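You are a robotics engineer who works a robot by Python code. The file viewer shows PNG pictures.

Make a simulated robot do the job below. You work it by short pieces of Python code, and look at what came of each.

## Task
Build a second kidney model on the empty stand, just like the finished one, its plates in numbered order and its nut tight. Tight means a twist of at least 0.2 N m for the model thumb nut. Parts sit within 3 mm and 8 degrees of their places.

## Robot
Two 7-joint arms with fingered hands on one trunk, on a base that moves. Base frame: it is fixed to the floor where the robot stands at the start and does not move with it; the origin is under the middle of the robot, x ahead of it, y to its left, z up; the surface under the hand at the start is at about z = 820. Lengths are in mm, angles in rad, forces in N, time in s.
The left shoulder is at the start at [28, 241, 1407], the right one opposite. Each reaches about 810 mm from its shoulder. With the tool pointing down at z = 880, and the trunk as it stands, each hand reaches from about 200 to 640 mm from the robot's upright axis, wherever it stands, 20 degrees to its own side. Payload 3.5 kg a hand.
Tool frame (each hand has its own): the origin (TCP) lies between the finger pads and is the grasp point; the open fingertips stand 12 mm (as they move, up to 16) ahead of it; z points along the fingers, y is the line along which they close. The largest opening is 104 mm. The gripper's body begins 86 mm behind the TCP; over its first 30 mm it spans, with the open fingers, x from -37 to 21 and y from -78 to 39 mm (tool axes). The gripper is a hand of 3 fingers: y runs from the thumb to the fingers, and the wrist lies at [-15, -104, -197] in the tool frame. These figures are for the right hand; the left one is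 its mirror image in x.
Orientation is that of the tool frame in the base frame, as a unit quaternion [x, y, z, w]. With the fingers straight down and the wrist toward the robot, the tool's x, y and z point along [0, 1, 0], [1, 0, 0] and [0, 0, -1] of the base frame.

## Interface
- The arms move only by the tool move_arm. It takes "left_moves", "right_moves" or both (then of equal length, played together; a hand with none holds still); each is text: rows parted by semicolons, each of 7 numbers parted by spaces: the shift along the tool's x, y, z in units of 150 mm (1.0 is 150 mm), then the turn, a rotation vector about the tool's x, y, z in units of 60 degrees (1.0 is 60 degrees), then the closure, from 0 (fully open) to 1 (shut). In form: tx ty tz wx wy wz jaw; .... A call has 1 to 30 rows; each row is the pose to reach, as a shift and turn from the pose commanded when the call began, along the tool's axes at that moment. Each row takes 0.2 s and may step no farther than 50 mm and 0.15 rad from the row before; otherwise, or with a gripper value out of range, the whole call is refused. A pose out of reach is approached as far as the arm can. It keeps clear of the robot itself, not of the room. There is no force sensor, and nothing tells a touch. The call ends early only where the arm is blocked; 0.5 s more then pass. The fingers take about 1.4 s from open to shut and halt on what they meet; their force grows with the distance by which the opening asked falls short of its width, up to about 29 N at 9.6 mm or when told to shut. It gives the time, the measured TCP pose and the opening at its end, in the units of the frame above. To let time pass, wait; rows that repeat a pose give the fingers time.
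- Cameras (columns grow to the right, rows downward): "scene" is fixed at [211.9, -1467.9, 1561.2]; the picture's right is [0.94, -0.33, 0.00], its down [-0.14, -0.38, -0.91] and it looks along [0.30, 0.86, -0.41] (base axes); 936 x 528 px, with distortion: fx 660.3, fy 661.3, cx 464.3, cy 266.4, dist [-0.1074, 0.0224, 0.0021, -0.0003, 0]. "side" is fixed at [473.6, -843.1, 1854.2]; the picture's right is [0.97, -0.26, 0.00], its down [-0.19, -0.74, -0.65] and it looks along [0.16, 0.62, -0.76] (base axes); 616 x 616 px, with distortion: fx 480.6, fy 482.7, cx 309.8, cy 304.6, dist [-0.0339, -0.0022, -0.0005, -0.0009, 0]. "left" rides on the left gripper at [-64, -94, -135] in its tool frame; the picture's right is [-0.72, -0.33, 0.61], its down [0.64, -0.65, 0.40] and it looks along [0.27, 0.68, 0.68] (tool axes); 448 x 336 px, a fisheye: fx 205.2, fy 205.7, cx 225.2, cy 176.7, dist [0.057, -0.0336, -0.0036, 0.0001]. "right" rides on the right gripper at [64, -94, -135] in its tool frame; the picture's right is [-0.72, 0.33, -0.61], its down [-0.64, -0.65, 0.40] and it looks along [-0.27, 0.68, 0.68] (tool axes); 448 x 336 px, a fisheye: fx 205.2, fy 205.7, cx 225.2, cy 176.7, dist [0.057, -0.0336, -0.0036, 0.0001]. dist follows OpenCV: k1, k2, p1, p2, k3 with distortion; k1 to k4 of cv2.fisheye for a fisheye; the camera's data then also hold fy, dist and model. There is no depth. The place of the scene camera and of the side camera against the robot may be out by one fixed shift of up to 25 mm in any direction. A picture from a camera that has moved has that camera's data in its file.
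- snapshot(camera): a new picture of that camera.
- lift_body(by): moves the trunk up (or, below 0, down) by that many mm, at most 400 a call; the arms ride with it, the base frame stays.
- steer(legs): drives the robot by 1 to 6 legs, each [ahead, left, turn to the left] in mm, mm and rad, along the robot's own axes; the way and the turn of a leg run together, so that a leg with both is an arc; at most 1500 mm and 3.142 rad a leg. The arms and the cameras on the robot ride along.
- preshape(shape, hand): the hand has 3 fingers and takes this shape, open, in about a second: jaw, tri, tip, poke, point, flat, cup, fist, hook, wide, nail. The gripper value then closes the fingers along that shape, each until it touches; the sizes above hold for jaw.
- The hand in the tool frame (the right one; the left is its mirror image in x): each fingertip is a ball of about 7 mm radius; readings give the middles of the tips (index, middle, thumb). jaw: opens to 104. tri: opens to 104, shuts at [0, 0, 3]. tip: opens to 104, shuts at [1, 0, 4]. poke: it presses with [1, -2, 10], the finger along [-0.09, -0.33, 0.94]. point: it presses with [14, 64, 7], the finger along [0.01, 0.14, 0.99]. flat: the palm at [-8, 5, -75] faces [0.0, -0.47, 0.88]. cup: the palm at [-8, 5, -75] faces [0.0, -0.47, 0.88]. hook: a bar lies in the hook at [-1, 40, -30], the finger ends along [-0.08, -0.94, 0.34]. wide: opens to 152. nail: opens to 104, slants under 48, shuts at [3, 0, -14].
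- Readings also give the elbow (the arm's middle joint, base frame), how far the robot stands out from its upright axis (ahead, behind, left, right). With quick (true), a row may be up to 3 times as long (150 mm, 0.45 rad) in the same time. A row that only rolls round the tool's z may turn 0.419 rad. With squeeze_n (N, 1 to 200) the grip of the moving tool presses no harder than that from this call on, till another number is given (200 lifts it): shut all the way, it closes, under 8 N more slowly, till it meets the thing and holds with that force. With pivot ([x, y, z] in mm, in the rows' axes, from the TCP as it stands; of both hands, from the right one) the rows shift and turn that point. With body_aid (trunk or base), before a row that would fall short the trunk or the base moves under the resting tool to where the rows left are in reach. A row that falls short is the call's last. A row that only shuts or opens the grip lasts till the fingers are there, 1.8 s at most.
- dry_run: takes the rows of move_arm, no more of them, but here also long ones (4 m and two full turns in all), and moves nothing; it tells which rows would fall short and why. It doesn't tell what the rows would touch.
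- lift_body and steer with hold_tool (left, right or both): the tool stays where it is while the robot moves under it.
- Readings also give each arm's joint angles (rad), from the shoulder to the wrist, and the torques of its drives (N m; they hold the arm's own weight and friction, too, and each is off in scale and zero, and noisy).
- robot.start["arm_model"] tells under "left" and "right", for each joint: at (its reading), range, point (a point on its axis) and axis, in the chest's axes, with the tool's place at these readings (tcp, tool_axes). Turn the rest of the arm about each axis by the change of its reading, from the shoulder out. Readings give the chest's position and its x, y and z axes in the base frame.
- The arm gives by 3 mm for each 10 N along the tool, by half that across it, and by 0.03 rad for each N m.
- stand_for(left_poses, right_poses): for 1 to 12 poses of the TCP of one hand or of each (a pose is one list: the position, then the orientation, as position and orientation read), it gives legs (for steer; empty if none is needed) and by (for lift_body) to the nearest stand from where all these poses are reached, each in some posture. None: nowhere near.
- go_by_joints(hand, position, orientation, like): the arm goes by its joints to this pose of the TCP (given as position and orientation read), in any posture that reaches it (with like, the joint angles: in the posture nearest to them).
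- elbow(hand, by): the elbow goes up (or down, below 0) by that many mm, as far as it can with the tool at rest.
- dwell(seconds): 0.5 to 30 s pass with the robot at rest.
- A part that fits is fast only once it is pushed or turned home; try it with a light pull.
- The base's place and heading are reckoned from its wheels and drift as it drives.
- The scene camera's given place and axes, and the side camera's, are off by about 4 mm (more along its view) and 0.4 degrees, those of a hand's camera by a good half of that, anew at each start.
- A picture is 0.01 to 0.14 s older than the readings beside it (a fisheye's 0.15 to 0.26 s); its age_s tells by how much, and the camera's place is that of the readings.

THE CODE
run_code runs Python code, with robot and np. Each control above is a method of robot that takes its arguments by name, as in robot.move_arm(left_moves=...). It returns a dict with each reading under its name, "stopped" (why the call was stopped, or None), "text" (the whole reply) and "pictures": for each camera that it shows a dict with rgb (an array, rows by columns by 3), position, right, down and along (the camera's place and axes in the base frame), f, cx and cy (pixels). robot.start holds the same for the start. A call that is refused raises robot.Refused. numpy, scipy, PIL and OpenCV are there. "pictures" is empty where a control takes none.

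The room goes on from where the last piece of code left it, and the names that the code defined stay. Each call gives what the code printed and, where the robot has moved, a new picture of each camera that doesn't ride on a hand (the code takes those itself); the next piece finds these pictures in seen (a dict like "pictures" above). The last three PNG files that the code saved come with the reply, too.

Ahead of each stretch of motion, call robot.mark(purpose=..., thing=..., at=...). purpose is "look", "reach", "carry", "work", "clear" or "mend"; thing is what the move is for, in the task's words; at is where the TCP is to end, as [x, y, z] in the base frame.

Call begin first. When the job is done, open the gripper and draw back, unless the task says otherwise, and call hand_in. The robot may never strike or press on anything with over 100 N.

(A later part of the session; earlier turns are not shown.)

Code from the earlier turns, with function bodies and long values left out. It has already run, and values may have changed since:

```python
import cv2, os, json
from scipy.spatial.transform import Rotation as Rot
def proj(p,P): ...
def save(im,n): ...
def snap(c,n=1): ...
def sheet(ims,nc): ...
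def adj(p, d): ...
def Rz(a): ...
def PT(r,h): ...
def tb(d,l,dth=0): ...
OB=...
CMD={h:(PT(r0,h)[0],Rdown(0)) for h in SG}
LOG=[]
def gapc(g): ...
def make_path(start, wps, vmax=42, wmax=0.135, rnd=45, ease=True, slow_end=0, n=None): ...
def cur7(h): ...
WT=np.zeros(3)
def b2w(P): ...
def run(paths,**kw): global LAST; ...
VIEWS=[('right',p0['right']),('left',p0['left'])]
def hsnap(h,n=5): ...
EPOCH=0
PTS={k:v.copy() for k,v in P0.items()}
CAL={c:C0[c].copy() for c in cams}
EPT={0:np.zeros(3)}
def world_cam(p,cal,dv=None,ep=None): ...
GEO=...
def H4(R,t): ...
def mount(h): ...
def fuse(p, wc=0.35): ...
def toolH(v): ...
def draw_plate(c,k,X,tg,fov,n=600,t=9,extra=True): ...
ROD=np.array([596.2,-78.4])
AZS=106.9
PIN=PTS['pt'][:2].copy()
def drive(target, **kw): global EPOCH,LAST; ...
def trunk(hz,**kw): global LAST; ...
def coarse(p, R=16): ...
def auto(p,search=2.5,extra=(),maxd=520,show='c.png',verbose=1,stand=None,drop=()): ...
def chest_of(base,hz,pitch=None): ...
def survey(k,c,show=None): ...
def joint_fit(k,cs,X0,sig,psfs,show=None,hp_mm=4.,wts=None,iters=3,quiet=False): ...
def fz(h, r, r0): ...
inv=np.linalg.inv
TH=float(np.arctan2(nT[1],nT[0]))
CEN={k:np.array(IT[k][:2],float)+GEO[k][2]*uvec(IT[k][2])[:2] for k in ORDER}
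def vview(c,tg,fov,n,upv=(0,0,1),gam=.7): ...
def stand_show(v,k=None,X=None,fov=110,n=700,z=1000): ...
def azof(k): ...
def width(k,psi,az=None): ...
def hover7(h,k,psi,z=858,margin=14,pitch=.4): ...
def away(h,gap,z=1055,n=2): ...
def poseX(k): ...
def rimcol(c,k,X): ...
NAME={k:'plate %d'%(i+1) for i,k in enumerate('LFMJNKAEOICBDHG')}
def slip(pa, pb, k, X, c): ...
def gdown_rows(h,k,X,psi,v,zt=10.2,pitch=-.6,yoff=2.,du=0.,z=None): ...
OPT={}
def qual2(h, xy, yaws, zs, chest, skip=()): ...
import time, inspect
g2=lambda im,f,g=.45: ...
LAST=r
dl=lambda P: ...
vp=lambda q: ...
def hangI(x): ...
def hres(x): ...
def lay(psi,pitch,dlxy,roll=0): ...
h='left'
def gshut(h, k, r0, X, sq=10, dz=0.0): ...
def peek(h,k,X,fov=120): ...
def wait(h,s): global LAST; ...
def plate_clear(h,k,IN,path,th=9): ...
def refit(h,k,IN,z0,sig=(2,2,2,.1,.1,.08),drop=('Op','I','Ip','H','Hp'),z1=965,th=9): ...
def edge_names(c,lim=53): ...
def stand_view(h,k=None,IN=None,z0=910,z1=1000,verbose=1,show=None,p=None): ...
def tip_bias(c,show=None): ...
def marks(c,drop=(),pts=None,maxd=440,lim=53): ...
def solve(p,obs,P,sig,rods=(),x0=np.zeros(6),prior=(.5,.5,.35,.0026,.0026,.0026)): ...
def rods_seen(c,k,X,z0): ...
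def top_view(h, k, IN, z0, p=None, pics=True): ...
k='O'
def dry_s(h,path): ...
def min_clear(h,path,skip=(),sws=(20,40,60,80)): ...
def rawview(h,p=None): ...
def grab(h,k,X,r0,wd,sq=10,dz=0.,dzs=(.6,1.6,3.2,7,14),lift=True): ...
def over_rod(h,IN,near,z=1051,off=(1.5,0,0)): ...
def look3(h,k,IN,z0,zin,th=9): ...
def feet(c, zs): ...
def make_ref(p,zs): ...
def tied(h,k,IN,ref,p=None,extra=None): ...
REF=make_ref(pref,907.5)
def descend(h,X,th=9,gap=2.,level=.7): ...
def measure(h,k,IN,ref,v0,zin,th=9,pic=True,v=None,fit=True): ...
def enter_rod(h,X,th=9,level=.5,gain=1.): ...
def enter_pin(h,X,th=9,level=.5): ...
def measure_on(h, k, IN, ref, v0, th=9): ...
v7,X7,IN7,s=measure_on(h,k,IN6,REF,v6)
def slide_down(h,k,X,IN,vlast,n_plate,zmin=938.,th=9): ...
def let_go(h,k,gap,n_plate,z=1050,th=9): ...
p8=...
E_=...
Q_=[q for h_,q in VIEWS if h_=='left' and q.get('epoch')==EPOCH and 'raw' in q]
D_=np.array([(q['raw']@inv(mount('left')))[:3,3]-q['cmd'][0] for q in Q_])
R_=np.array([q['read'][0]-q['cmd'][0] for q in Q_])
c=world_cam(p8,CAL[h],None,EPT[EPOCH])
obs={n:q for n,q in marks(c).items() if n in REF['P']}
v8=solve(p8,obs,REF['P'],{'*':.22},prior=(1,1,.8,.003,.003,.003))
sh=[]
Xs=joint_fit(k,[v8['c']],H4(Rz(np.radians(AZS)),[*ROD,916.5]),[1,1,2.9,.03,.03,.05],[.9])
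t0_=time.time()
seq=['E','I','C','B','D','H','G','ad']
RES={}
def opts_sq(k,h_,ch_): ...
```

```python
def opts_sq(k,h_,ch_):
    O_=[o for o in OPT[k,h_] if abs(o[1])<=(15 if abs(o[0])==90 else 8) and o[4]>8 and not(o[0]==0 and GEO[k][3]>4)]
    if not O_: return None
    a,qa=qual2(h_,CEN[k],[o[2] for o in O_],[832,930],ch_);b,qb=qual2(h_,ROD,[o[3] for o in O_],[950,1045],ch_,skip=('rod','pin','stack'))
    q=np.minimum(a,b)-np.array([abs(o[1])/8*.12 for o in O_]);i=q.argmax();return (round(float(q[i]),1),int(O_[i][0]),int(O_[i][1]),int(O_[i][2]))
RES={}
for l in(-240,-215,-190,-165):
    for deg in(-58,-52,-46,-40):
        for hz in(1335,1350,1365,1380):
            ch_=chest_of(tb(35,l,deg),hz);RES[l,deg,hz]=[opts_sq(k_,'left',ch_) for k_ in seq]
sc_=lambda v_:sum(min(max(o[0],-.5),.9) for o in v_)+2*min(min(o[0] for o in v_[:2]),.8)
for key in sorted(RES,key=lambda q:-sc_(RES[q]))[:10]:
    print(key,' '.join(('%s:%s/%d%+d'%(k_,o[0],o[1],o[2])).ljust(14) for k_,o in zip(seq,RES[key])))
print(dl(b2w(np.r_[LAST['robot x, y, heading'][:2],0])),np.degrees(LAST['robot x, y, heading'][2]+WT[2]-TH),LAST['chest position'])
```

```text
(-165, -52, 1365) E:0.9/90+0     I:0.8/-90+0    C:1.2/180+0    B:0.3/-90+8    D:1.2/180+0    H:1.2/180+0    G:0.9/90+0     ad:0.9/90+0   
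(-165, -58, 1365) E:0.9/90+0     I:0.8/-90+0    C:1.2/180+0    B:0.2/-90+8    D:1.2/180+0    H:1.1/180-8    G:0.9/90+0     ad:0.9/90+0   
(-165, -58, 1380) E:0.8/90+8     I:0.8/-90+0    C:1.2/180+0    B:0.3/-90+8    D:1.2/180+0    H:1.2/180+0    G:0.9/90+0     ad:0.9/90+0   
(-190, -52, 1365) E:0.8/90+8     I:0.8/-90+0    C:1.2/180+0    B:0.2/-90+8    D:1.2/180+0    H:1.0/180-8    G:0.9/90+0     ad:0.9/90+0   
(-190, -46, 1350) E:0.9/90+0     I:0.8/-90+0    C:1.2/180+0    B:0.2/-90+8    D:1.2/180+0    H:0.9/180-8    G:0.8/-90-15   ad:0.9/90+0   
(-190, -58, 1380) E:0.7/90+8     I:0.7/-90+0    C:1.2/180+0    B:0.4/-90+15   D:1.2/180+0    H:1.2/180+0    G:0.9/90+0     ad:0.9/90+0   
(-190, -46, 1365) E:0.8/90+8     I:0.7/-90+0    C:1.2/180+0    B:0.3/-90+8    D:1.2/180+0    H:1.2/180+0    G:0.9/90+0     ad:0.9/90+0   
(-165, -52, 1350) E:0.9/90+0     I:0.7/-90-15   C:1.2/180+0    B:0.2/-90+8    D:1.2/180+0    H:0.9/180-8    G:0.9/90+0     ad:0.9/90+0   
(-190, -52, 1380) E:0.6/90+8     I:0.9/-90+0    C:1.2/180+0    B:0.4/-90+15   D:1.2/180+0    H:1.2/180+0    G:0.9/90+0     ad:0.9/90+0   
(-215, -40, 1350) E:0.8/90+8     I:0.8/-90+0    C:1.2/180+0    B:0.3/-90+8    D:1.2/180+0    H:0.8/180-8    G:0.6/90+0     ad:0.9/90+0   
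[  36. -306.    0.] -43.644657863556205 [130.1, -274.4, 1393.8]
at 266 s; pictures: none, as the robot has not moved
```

```python
k='E';ST4=tb(35,-170,-52);robot.mark(purpose='reach',thing=NAME[k],at=[float(CEN[k][0]),float(CEN[k][1]),832.])
r=drive(np.array(ST4));r=trunk(1365)
pl=fuse(hsnap('left'));d_,s_=coarse(pl);print(d_,s_);EPT[EPOCH][:2]+=d_
c=world_cam(pl,CAL[h],None,EPT[EPOCH]);vL=auto(pl,search=3.5,extra=('ys','bs','rs'),drop=['Op']+edge_names(c,55),show='b.png',maxd=520,stand=dict(z0=925,z1=1000,tip=True));print(WT)
save(sheet([stand_show(vL,None,None,150,700,950),g2(pl['rgb'],2,.7)],2),'a.png')
```

```text
right tilt differs [ 0.074 -0.823] [0. 0.]
leg [-101.5   90.4] -0.146 base [74.1, -142.7, -0.576] target [  86.346 -150.564   -0.59 ] None
t267.8 left pos [ 562.1   -8.7 1050.3] err [0. 0. 0.] rot err [-0.08 -0.09 -0.27] gap 69.2 swivel 73 q [0.7, 1.03, -0.76, 1.49, 1.7, -1.88, -2.09] tips [[-5.9, 42.6, 3.9], [11.4, 42.2, 3.3], [0.1, -41.7, 3.4]]
t267.8 right pos [ 177.1 -652.5  998.3] err [0. 0. 0.] rot err [-0.39 -0.73  0.05] gap 68.3 swivel 89 q [-0.2, 1.23, -0.32, 2.1, 0.48, -0.81, 0.89] tips [[5.7, 39.8, 4.2], [-10.7, 39.9, 4.1], [-0.4, -41.3, 2.7]]
chest [83.1, -148.3, 1364.9] [0.8374, -0.5455, -0.0353] None
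t268.8 left pos [ 561.9   -8.3 1022. ] err [-0.2  0.4  0.7] rot err [ 0.01 -0.16 -0.27] gap 69.2 swivel 65 q [0.59, 0.96, -0.55, 1.51, 1.61, -1.97, -2.07] tips [[-5.9, 42.6, 3.9], [11.4, 42.2, 3.3], [0.1, -41.7, 3.4]]
t268.8 right pos [ 177.8 -651.7  968.2] err [ 0.7  0.8 -1.1] rot err [-0.39 -0.73  0.05] gap 68.3 swivel 82 q [-0.28, 1.13, -0.16, 2.11, 0.5, -0.87, 0.76] tips [[5.7, 39.8, 4.2], [-10.7, 39.9, 4.1], [-0.4, -41.3, 2.7]]
[-1.  0.] 0.13059087
tip [2.3  2.57] 0.86
ZT 829.65+-0.56 rms 0.61 rod [ 597.43  -79.17 1004.94] az 107.9 sp 18.04 stand z 844.54 cal {'l': [1.7, -2.0, 4.6], 'r': [0.2, -0.1, 0.8]}
68 left dv [ 0.   -0.   -0.29] [0.02 0.01 0.  ] n 8 0 3 rms 0.42 {}
epochs {6: ([8.4, -5.4], -0.47), 7: ([8.3, -4.5], -0.47)}
[ 8.328 -4.49  -0.008]
at 269 s; pictures: scene, side, b.png, a.png
```

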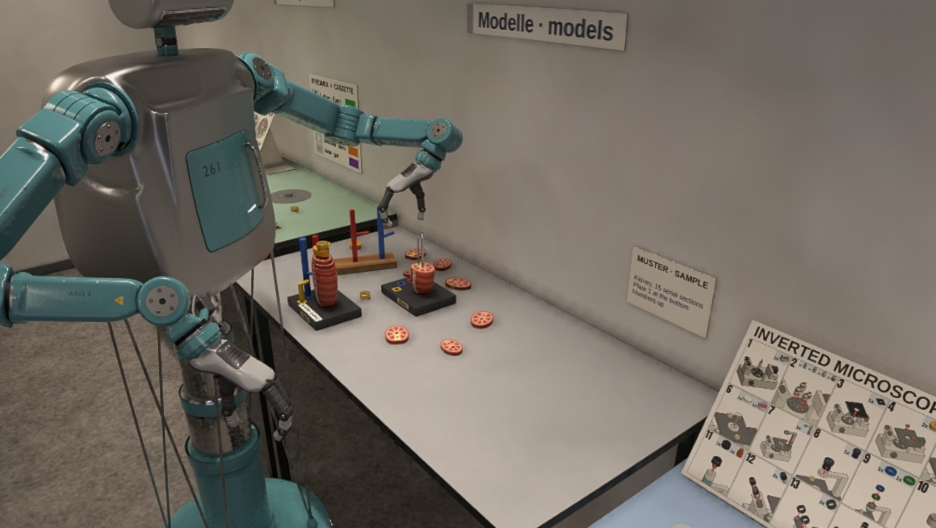

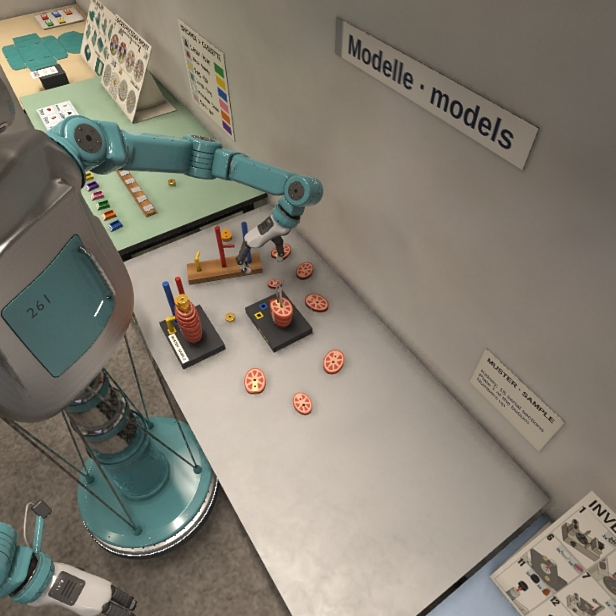

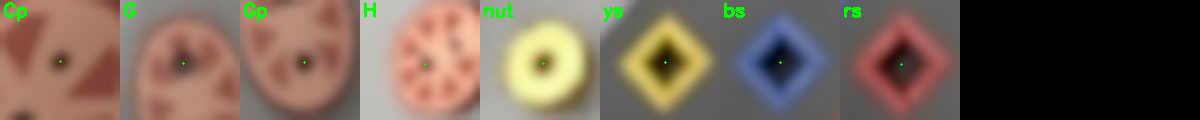

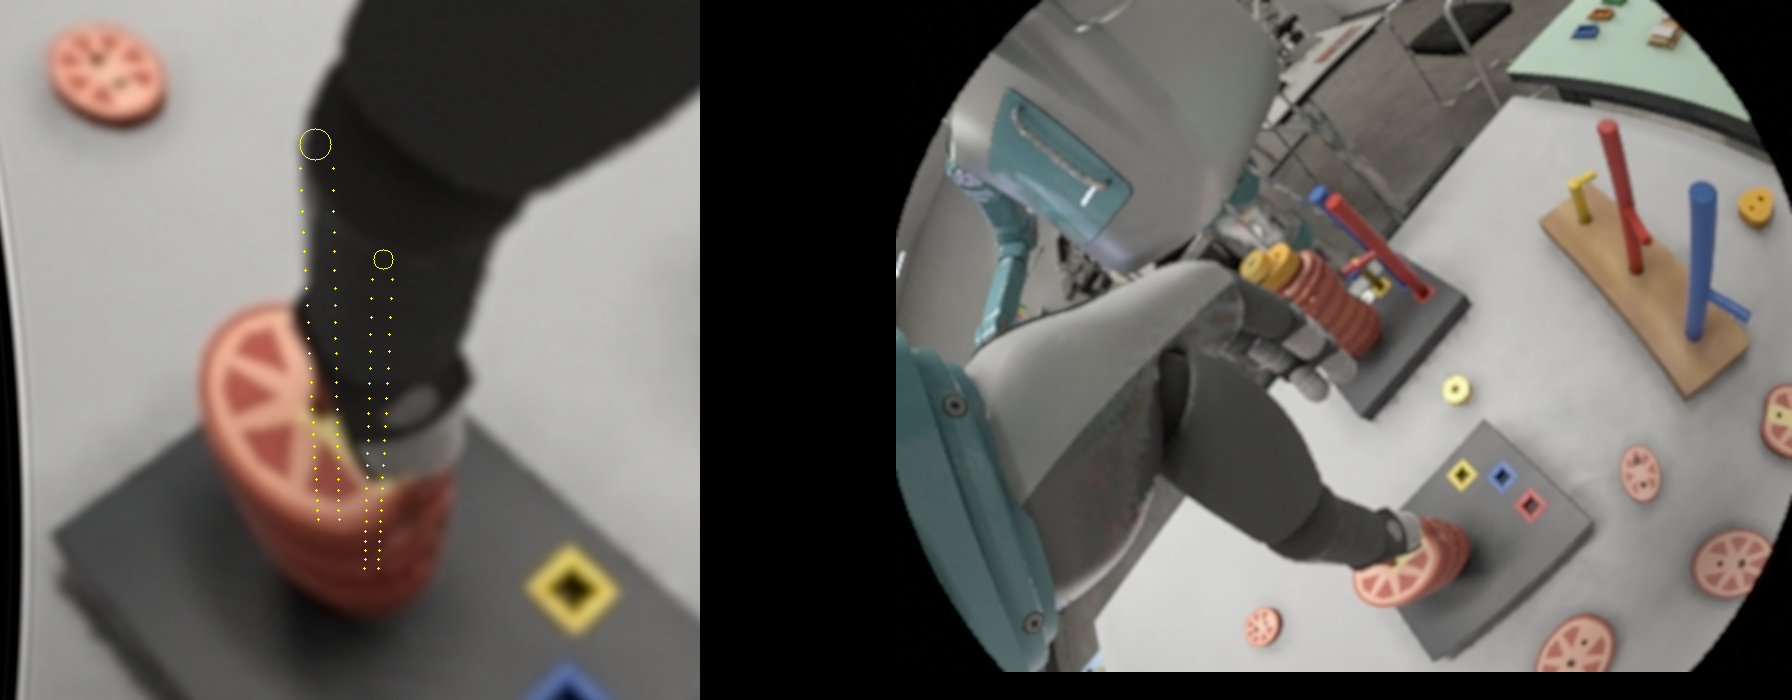

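```python
import inspect
names='hover7 rawview survey gdown_rows peek grab over_rod make_ref tied measure descend enter_rod enter_pin measure_on slide_down let_go aim place7 away run dry_s min_clear plate_clear make_path top_view look3 refit'.split()
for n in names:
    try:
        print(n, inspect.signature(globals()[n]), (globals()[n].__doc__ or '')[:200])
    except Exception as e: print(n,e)
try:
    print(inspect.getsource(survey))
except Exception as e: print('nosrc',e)
print(cur7('left'))
```

```text
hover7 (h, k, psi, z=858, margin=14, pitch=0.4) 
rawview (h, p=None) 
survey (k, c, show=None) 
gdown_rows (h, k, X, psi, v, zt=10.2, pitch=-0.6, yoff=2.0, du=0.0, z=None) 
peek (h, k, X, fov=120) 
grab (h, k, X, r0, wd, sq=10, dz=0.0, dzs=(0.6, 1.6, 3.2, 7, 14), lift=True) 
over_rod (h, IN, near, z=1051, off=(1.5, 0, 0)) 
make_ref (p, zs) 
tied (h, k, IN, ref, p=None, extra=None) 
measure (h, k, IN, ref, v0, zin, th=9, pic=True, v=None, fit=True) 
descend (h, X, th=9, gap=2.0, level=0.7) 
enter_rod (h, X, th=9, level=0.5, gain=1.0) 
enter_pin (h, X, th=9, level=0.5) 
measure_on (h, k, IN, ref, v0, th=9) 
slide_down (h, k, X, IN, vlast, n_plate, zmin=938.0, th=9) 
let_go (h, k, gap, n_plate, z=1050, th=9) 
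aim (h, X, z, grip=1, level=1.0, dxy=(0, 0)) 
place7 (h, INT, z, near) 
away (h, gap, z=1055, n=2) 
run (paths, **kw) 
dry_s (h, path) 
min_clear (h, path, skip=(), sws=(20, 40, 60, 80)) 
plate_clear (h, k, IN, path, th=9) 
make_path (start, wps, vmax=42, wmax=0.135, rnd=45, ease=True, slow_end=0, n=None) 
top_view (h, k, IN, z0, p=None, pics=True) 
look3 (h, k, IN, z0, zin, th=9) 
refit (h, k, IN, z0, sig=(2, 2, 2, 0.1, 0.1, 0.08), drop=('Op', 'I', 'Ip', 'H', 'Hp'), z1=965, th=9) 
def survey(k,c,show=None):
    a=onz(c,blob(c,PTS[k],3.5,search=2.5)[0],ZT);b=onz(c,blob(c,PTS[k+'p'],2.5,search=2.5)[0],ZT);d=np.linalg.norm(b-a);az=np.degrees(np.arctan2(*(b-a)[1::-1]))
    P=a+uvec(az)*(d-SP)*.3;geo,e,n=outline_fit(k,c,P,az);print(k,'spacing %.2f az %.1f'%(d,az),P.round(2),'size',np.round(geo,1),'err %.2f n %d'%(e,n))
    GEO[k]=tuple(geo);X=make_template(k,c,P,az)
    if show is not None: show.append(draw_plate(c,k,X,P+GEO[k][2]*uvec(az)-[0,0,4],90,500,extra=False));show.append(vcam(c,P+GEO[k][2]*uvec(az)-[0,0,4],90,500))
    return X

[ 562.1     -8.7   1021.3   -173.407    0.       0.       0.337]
at 269 s; pictures: none, as the robot has not moved
```

```python
h='left';k='E'
print(k,PTS[k],PTS[k+'p'],azof(k),GEO[k],NAME.get(k))
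print({n:GEO[n] for n in GEO})
print(OB.keys())
print(OB['stack'])
psi=azof(k)+90
print(psi,width(k,psi))
HL=hover7(h,k,psi,z=856,margin=14,pitch=-.6);print(HL)
print(cur7(h),LAST['left_position'] if 'left_position' in LAST else LAST.keys())
c=adj(snap('side',3),CAL['side']);save(c['rgb'],'a.png')
c=adj(snap('scene',3),CAL['scene']);save(c['rgb'],'b.png')
```

```text
E [657.887 211.448 829.683] [643.849 200.106 829.67 ] -141.0631536244976 (74.0, 53.5, 1.5, 8.0) plate 9
{'L': (35.5, 24.5, 9.0, 0), 'F': (51.6, 37.8, 7.1, 0), 'M': (np.float64(59.736015717926506), np.float64(41.8517022107583), np.float64(4.821805815963707), np.float64(0.0)), 'J': (np.float64(66.64574974250813), np.float64(45.79321416840712), np.float64(4.718039979775176), np.float64(0.0)), 'N': (np.float64(68.75513041810507), np.float64(47.51113039116562), np.float64(3.1370220344217707), np.float64(2.3050371162017194)), 'K': (np.float64(72.22995793008285), np.float64(50.60480700187352), np.float64(2.134167032135437), np.float64(5.697490358911401)), 'A': (72.0777595131652, 50.85548585301528, 1.7103498342821326, 8.064953542881149), 'E': (74.0, 53.5, 1.5, 8.0), 'O': (np.float64(74.66986192501834), np.float64(53.0252621324901), np.float64(1.2832777282815613), np.float64(9.427538928439693)), 'I': (np.float64(75.19700173796781), np.float64(53.76375362926323), np.float64(1.5647813683506464), np.float64(4.904667928297367)), 'C': (72, 52, 1.8, 0), 'B': (71.5, 51, 4.2, 0), 'D': (66, 47, 5.3, 0), 'H': (60, 42, 7.2, 0), 'G': (41, 30, 7.7, 0), 'Fu': (np.float64(51.60147819480927), np.float64(37.81806205988952), np.float64(7.770167150427728), np.float64(0.0)), 'ad': (46, 36, 6, 0)}
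dict_keys(['sample', 'snut', 'sred', 'sblue', 'syel', 'rod', 'pin', 'blue', 'blue2', 'red', 'red2', 'yel', 'yel2', 'stack'])
((np.float64(596.6642575742113), np.float64(-76.96826098605044), 850), (np.float64(596.6642575742113), np.float64(-76.96826098605044), 880), 37)
-51.0631536244976 53.5
[645.678 219.548 856.    -50.593   0.     -0.6     0.351]
[ 562.1     -8.7   1021.3   -173.407    0.       0.       0.337] [561.9, -8.3, 1022.0]
at 269 s; pictures: a.png, b.png
```

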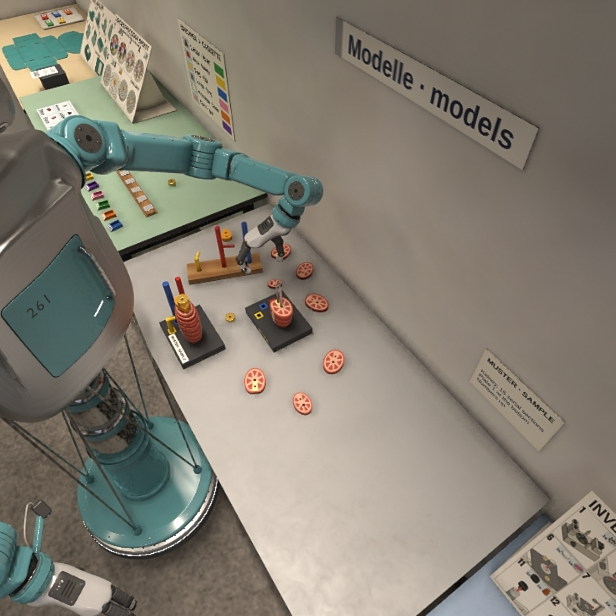

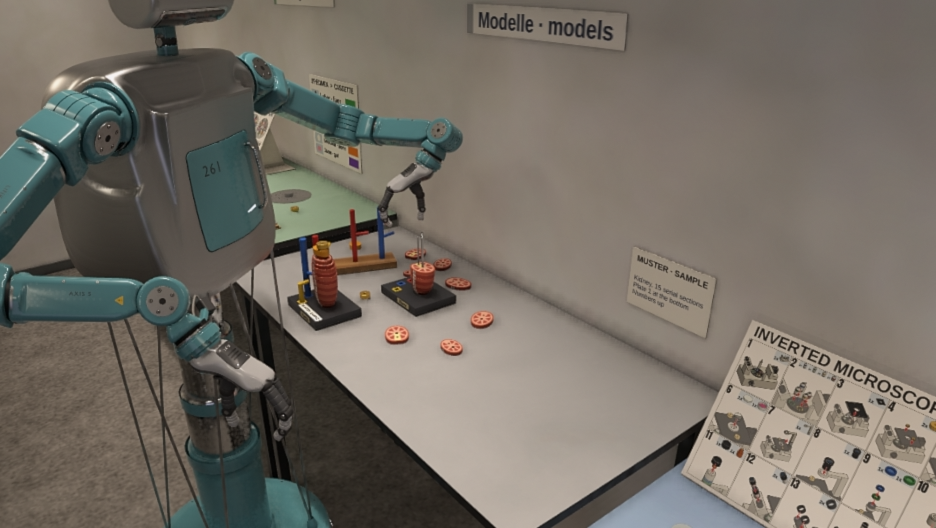

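```python
w0=cur7(h)
print({n:OB[n] for n in ('blue','blue2','red','red2','yel','yel2')})
for wps in ([[600,60,1045,-125,0,0,HL[6]],[655,215,1030,-55,0,-.6,HL[6]],[*HL[:2],900,*HL[3:]],HL],[[620,50,1040,-125,0,0,HL[6]],[660,200,990,-58,0,-.6,HL[6]],[*HL[:2],900,*HL[3:]],HL]):
    path=make_path(w0,wps,slow_end=3);print(len(path),dry_s(h,path));min_clear(h,path)
print(path.round(0))
```

```text
{'blue': ((552, 181, 844), (552, 181, 984), 9), 'blue2': ((552, 181, 908), (588, 188, 908), 5), 'red': ((477, 182, 844), (477, 182, 985), 8), 'red2': ((477, 182, 925), (514, 169, 925), 5), 'yel': ((400, 183, 844), (400, 183, 890), 7), 'yel2': ((400, 183, 890), (420, 183, 895), 12)}
22 every row is in reach
hand 32 wall at row 10; arm 65 at row 21; torso 258
21 every row is in reach
hand 19 wall at row 9; arm 65 at row 20; torso 258
[[ 566.   -5. 1022. -170.    0.    0.    0.]
 [ 572.    2. 1025. -165.    0.    0.    0.]
 [ 581.   11. 1027. -157.    0.    0.    0.]
 [ 590.   20. 1030. -150.    0.    0.    0.]
 [ 599.   29. 1033. -143.    0.    0.    0.]
 [ 608.   38. 1036. -135.    0.    0.    0.]
 [ 616.   48. 1038. -128.    0.   -0.    0.]
 [ 622.   61. 1036. -120.    0.   -0.    0.]
 [ 627.   77. 1031. -113.    0.   -0.    0.]
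 [ 632.   93. 1026. -106.    0.   -0.    0.]
 [ 636.  110. 1020.  -98.    0.   -0.    0.]
 [ 640.  127. 1014.  -91.    0.   -0.    0.]
 [ 645.  143. 1009.  -83.    0.   -0.    0.]
 [ 649.  160. 1003.  -76.    0.   -0.    0.]
 [ 654.  176.  998.  -69.    0.   -1.    0.]
 [ 657.  193.  987.  -61.    0.   -1.    0.]
 [ 654.  208.  953.  -55.    0.   -1.    0.]
 [ 648.  216.  914.  -52.    0.   -1.    0.]
 [ 646.  220.  880.  -51.    0.   -1.    0.]
 [ 646.  220.  861.  -51.    0.   -1.    0.]
 [ 646.  220.  856.  -51.    0.   -1.    0.]]
at 269 s; pictures: scene, side
```

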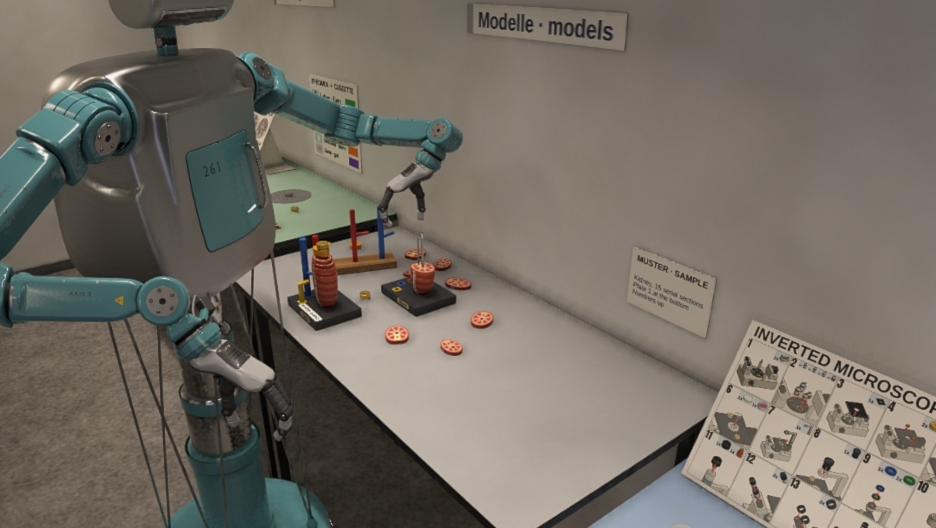

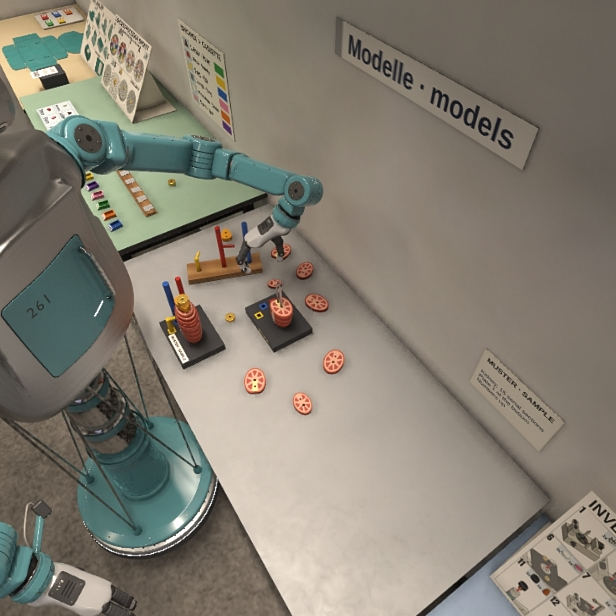

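```python
path=make_path(w0,[[595,60,1045,-120,0,0,HL[6]],[650,210,1030,-55,0,-.6,HL[6]],[*HL[:2],900,*HL[3:]],HL],slow_end=3);print(len(path),dry_s(h,path));m=min_clear(h,path)
if m>20:
    robot.mark(purpose='reach',thing='plate 9',at=[float(x) for x in (*HL[:2],831.5)])
    r=run({h:path});v=rawview(h)
    save(sheet([draw_plate(v['c'],k,poseX(k),PTS[k],130,700,extra=False),vview(v['c'],PTS[k],130,700)],2),'a.png');save(cv2.resize(v['p']['rgb'],None,fx=2,fy=2,interpolation=cv2.INTER_CUBIC),'b.png')
    print(toolH(v)[:3,3]-b2w(CMD[h][0]))
```

```text
22 every row is in reach
hand 34 blue at row 21; arm 65 at row 21; torso 258
t274.3 left pos [645.9 219.3 856.1] err [ 0.2 -0.2  0.1] rot err [-0.29  0.11 -0.26] gap 68.4 swivel 59 q [-0.15, 0.8, 0.42, 0.9, 1.57, -1.02, -1.41] tips [[-5.8, 41.6, 3.9], [11.2, 40.7, 3.7], [0.1, -41.7, 3.4]]
[-0.323 -0.287  0.275]
at 274 s; pictures: scene, side, a.png, b.png
```

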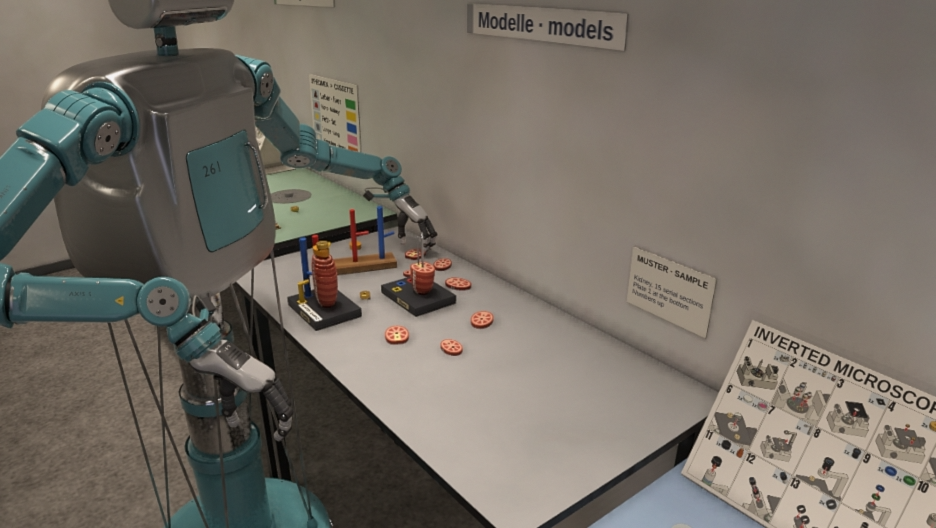

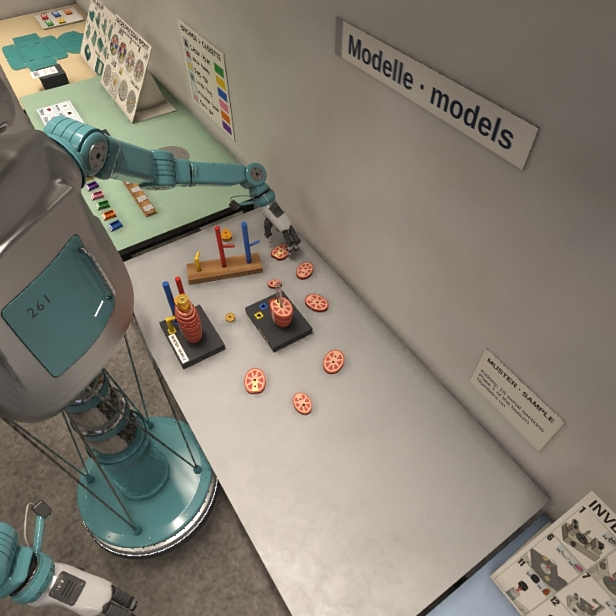

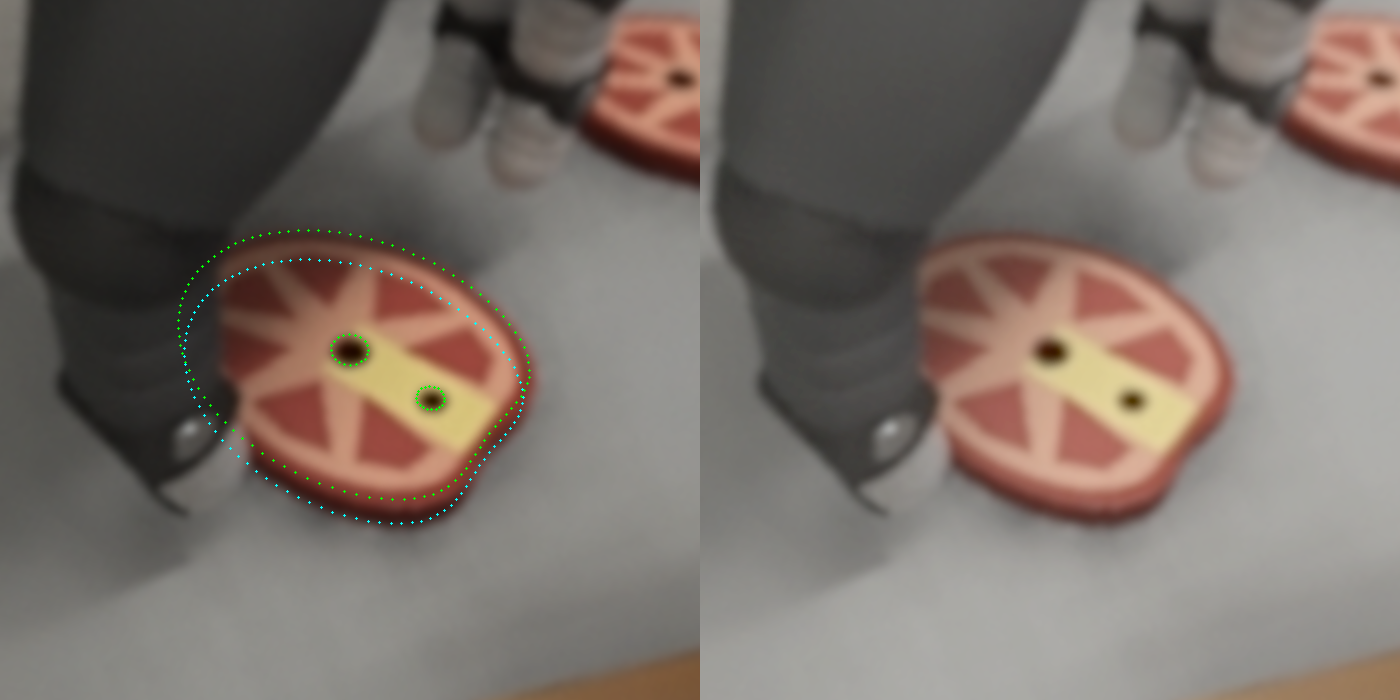

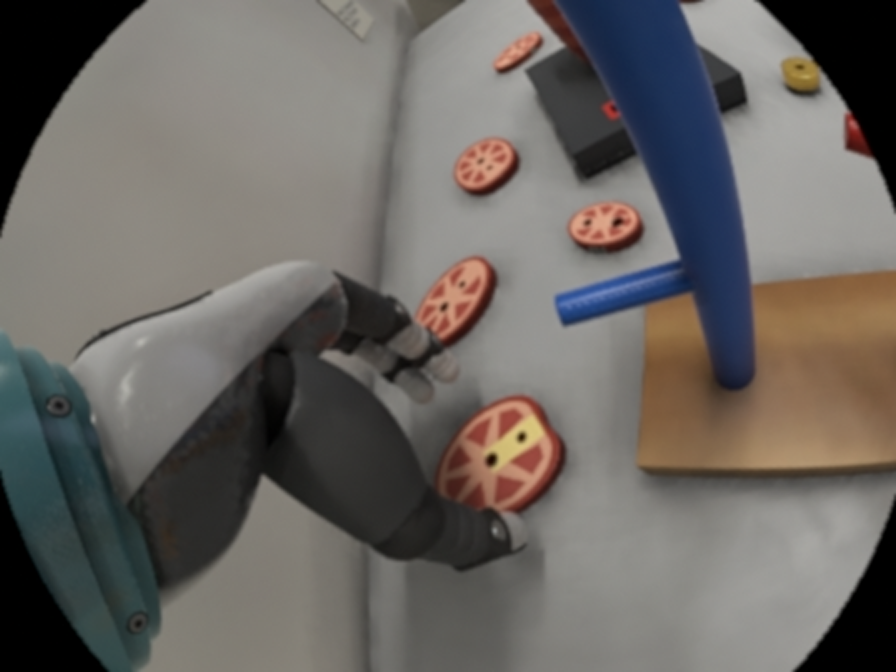

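```python
vE_hover=v;sh=[];X=survey(k,v['c'],sh);save(sheet(sh,2),'a.png')
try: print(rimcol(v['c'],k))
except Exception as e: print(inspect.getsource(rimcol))
psi=np.degrees(np.arctan2(X[1,0],X[0,0]))+90;print(psi,width(k,psi))
rows=gdown_rows(h,k,X,psi,v,zt=10.7,du=GEO[k][3]*.45-.4);print(rows.round(2));min_clear(h,rows)
```

```text
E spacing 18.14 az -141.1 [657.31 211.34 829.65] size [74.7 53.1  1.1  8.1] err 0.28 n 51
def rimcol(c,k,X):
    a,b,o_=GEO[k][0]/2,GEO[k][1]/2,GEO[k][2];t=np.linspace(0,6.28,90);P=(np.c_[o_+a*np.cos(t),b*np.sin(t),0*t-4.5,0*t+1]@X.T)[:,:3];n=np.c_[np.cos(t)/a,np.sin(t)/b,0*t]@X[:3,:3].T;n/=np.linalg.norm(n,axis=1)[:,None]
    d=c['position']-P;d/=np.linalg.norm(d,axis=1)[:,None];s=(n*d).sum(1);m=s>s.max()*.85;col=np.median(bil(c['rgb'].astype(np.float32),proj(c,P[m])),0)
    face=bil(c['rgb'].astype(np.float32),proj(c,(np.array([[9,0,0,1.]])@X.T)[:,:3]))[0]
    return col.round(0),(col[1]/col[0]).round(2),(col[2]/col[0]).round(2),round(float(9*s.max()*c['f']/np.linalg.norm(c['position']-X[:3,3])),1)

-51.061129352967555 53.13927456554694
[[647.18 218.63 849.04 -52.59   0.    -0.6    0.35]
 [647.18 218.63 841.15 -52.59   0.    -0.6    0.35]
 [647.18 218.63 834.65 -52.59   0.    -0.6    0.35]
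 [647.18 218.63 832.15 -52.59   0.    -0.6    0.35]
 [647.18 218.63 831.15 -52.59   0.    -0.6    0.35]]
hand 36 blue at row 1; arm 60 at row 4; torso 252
at 274 s; pictures: a.png
```

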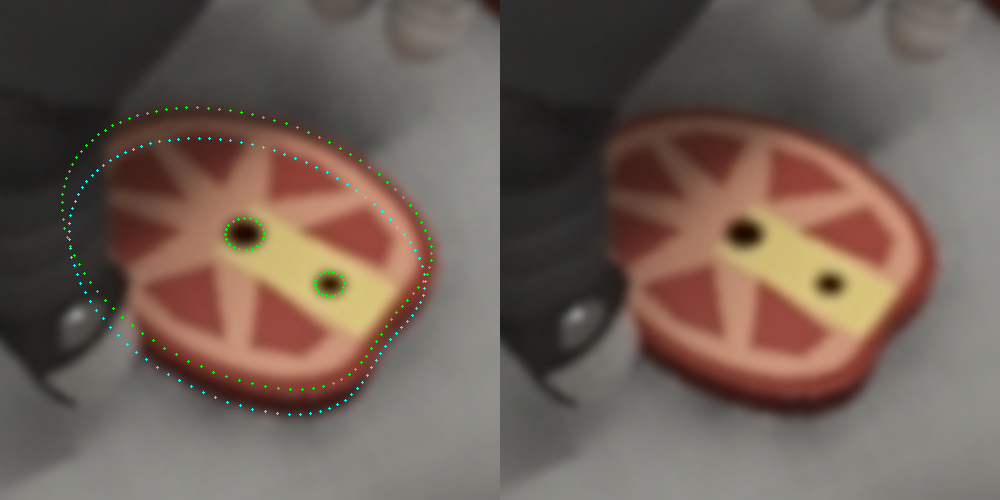

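```python
print(rimcol(v['c'],k,X))
rows[:,2]+=.2;rows[:,6]=gapc(53.1+11)
r0=LAST;r=run({h:rows});print('force',fz(h,r,r0));p=peek(h,k,X)
```

```text
(array([63., 27., 23.], dtype=float32), np.float32(0.43), np.float32(0.36), 4.3)
t275.5 left pos [648.6 219.7 831.7] err [1.4 1.1 0.3] rot err [-0.07  0.18 -0.21] gap 63.8 swivel 55 q [0.0, 0.79, 0.36, 0.68, 1.57, -1.04, -1.58] tips [[-5.8, 39.0, 4.5], [11.6, 39.4, 3.8], [0.0, -40.5, 3.2]]
force [-0.   0.3  1. ]
at 276 s; pictures: scene, side, a.png
```

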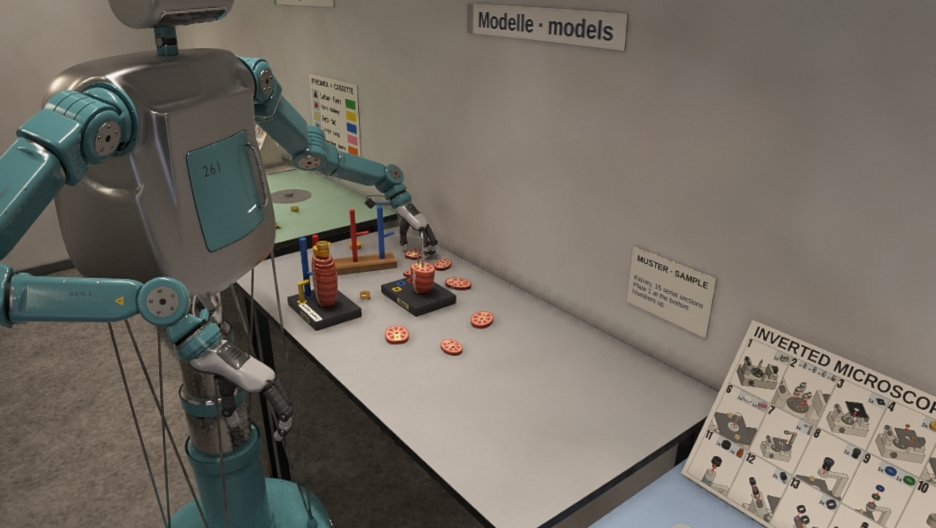

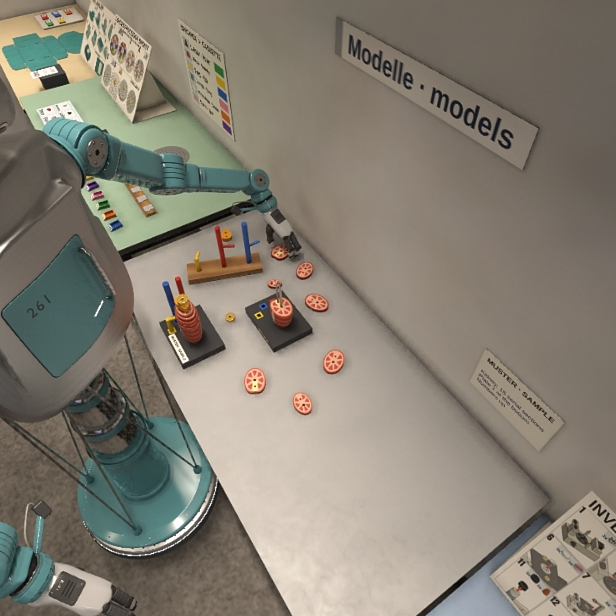

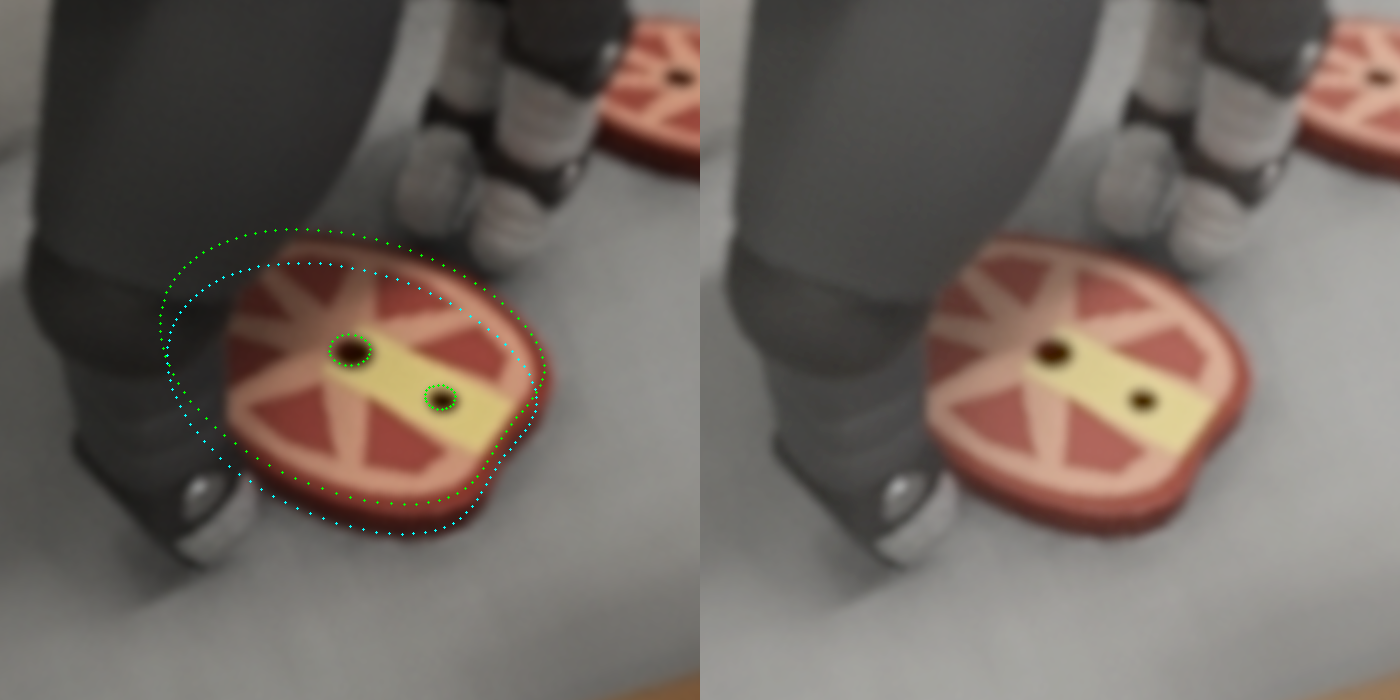

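```python
w=cur7(h);w[2]-=.8;r=run({h:np.array([w])});F=fz(h,r,r0);print('force',F)
if 1.5<F[2]<9:
    IN,ok=grab(h,k,X,r0,53.1)
```

```text
t276.1 left pos [649.1 218.5 832.3] err [ 1.9 -0.1  1.7] rot err [-0.07  0.18 -0.21] gap 64.4 swivel 55 q [-0.0, 0.79, 0.36, 0.68, 1.57, -1.04, -1.58] tips [[-5.8, 39.0, 4.5], [11.6, 39.4, 3.8], [0.0, -40.5, 3.2]]
force [1.6 0.7 0.5]
at 276 s; pictures: scene, side
```

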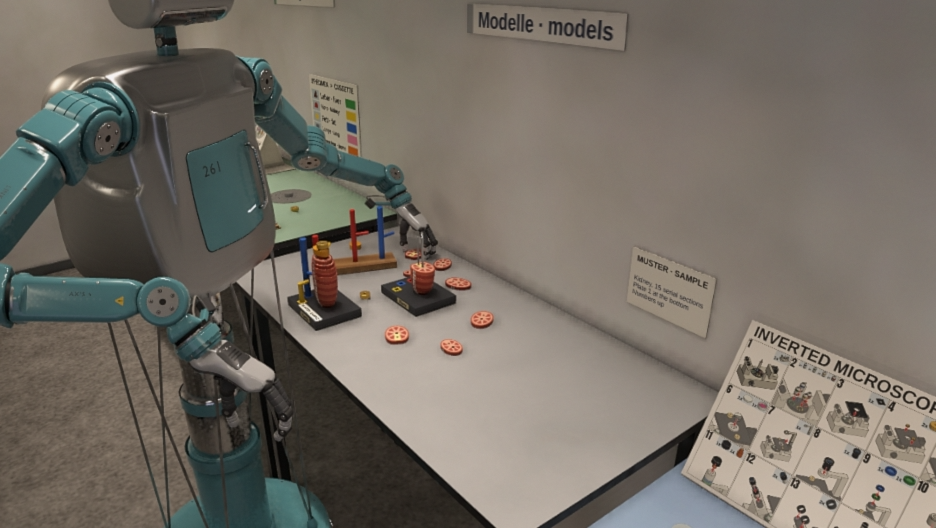

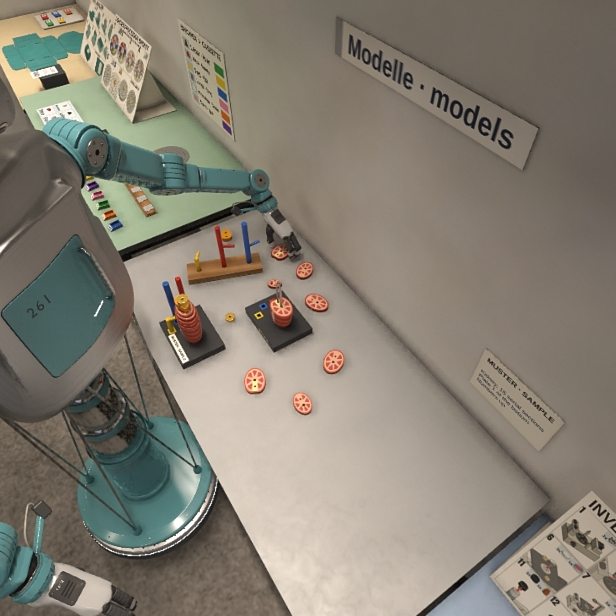

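```python
p2=fuse(hsnap(h));c=world_cam(p,CAL[h],None,EPT[EPOCH])
print(slip(p,p2,k,X,c), 'expected for 0.8 down', proj(c,X[:3,3]+[0,0,.8])-proj(c,X[:3,3]))
for pp in (vE_hover['p'],p,p2): print(pp['tool'][:3,3])
print([ (np.round(l[0]['left'][0],1), l[1]['left_position']) for l in LOG[-4:]])
print(LAST['left_torques'] if 'left_torques' in LAST else [x for x in LAST.keys()])
```

```text
(array([-0.31,  0.68]), np.float64(0.99)) expected for 0.8 down [-0.566 -0.238]
[645.357 219.258 856.275]
[647.742 218.981 831.977]
[648.029 218.117 831.869]
[(array([ 584.5,  -66.7, 1050. ]), [586.0, -68.9, 1050.8]), (array([645.7, 219.5, 856. ]), [645.9, 219.3, 856.1]), (array([647.2, 218.6, 831.4]), [648.6, 219.7, 831.7]), (array([647.2, 218.6, 830.6]), [649.1, 218.5, 832.3])]
['stopped', 'text', 'time_s', 'left_position', 'left_orientation', 'left_finger_gap', 'left_shape', 'left_fingertips', 'left_joint angles', 'left_joint torques', 'left_elbow', 'right_position', 'right_orientation', 'right_finger_gap', 'right_shape', 'right_fingertips', 'right_joint angles', 'right_joint torques', 'right_elbow', "left joints allow a turn about the tool's z of", 'trunk travel left (down, up)', 'robot x, y, heading', 'stands out', 'chest position', 'chest axes', 'pictures']
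at 276 s; pictures: none, as the robot has not moved
```

```python
w=cur7(h);w[2]-=.8;r=run({h:np.array([w])});F=fz(h,r,r0);print('force',F);p3=fuse(hsnap(h));print(slip(p2,p3,k,X,c),p3['tool'][:3,3])
if 1.5<F[2]<9:
    IN,ok=grab(h,k,X,r0,53.1)
```

```text
t276.5 left pos [648.9 218.6 832.2] err [ 1.7 -0.   2.4] rot err [-0.07  0.18 -0.21] gap 64.1 swivel 55 q [0.0, 0.79, 0.36, 0.68, 1.57, -1.04, -1.58] tips [[-5.8, 39.0, 4.5], [11.6, 39.4, 3.8], [0.0, -40.5, 3.2]]
force [ 0.9 -0.1  2.3]
(array([-0.18,  0.  ]), np.float64(1.0)) [647.935 218.154 831.534]
t277.2 left pos [648.8 218.7 832.4] err [1.6 0.1 2.6] rot err [ 0.04  0.22 -0.21] gap 52.8 swivel 55 q [0.0, 0.79, 0.36, 0.68, 1.56, -1.04, -1.58] tips [[-5.7, 32.2, 4.2], [10.8, 32.2, 4.0], [0.0, -36.3, 2.6]]
t 278.0 opening 47.4 tip gap 48.8 [[-5.9, 29.0, 4.0], [11.1, 28.7, 4.7], [0.4, -33.9, 2.9]]
force [-0.   1.1  2.1] sink 4.3
shift [ 0.09 -0.4  -0.12] +- [0.08 0.12 0.18] turn [0.   0.   0.32] +- [0.   0.   0.12] rms [(2177, 0.38)]
in hand [ 0.32 -2.28  2.09] yaw -87.7 tilt [0.  0.6] | tips from rim [4.8, 5.8, 5.1] above top [-1.6 -2.3 -1.1] holes px [[232.43, 223.18], [248.36, 209.75]]
t279.4 left pos [647.9 216.7 844.1] err [ 0.7 -1.9  0.3] rot err [ 0.15 -0.11 -0.21] gap 46.3 swivel 57 q [-0.08, 0.8, 0.39, 0.8, 1.56, -1.03, -1.5] tips [[-5.9, 29.0, 4.0], [11.1, 28.7, 4.7], [0.4, -33.9, 2.9]]
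tip gap 48.8
shift [-0.2   0.74 -0.69] +- [0.15 0.24 0.34] turn [ 0.74  0.8  -0.24] +- [0.28 0.27 0.17] rms [(2184, 0.4)]
in hand [ 0.55 -1.56  2.79] yaw -87.9 tilt [-0.8 -0.1] | tips from rim [4.1, 5.0, 5.8] above top [-1.2 -2.1 -0. ] holes px [[232.41, 222.86], [248.45, 209.66]]
slip (array([ 0.01, -0.18]), np.float64(0.99)) tips moved [0. 0. 0.] OK
at 279 s; pictures: scene, side, a.png
```

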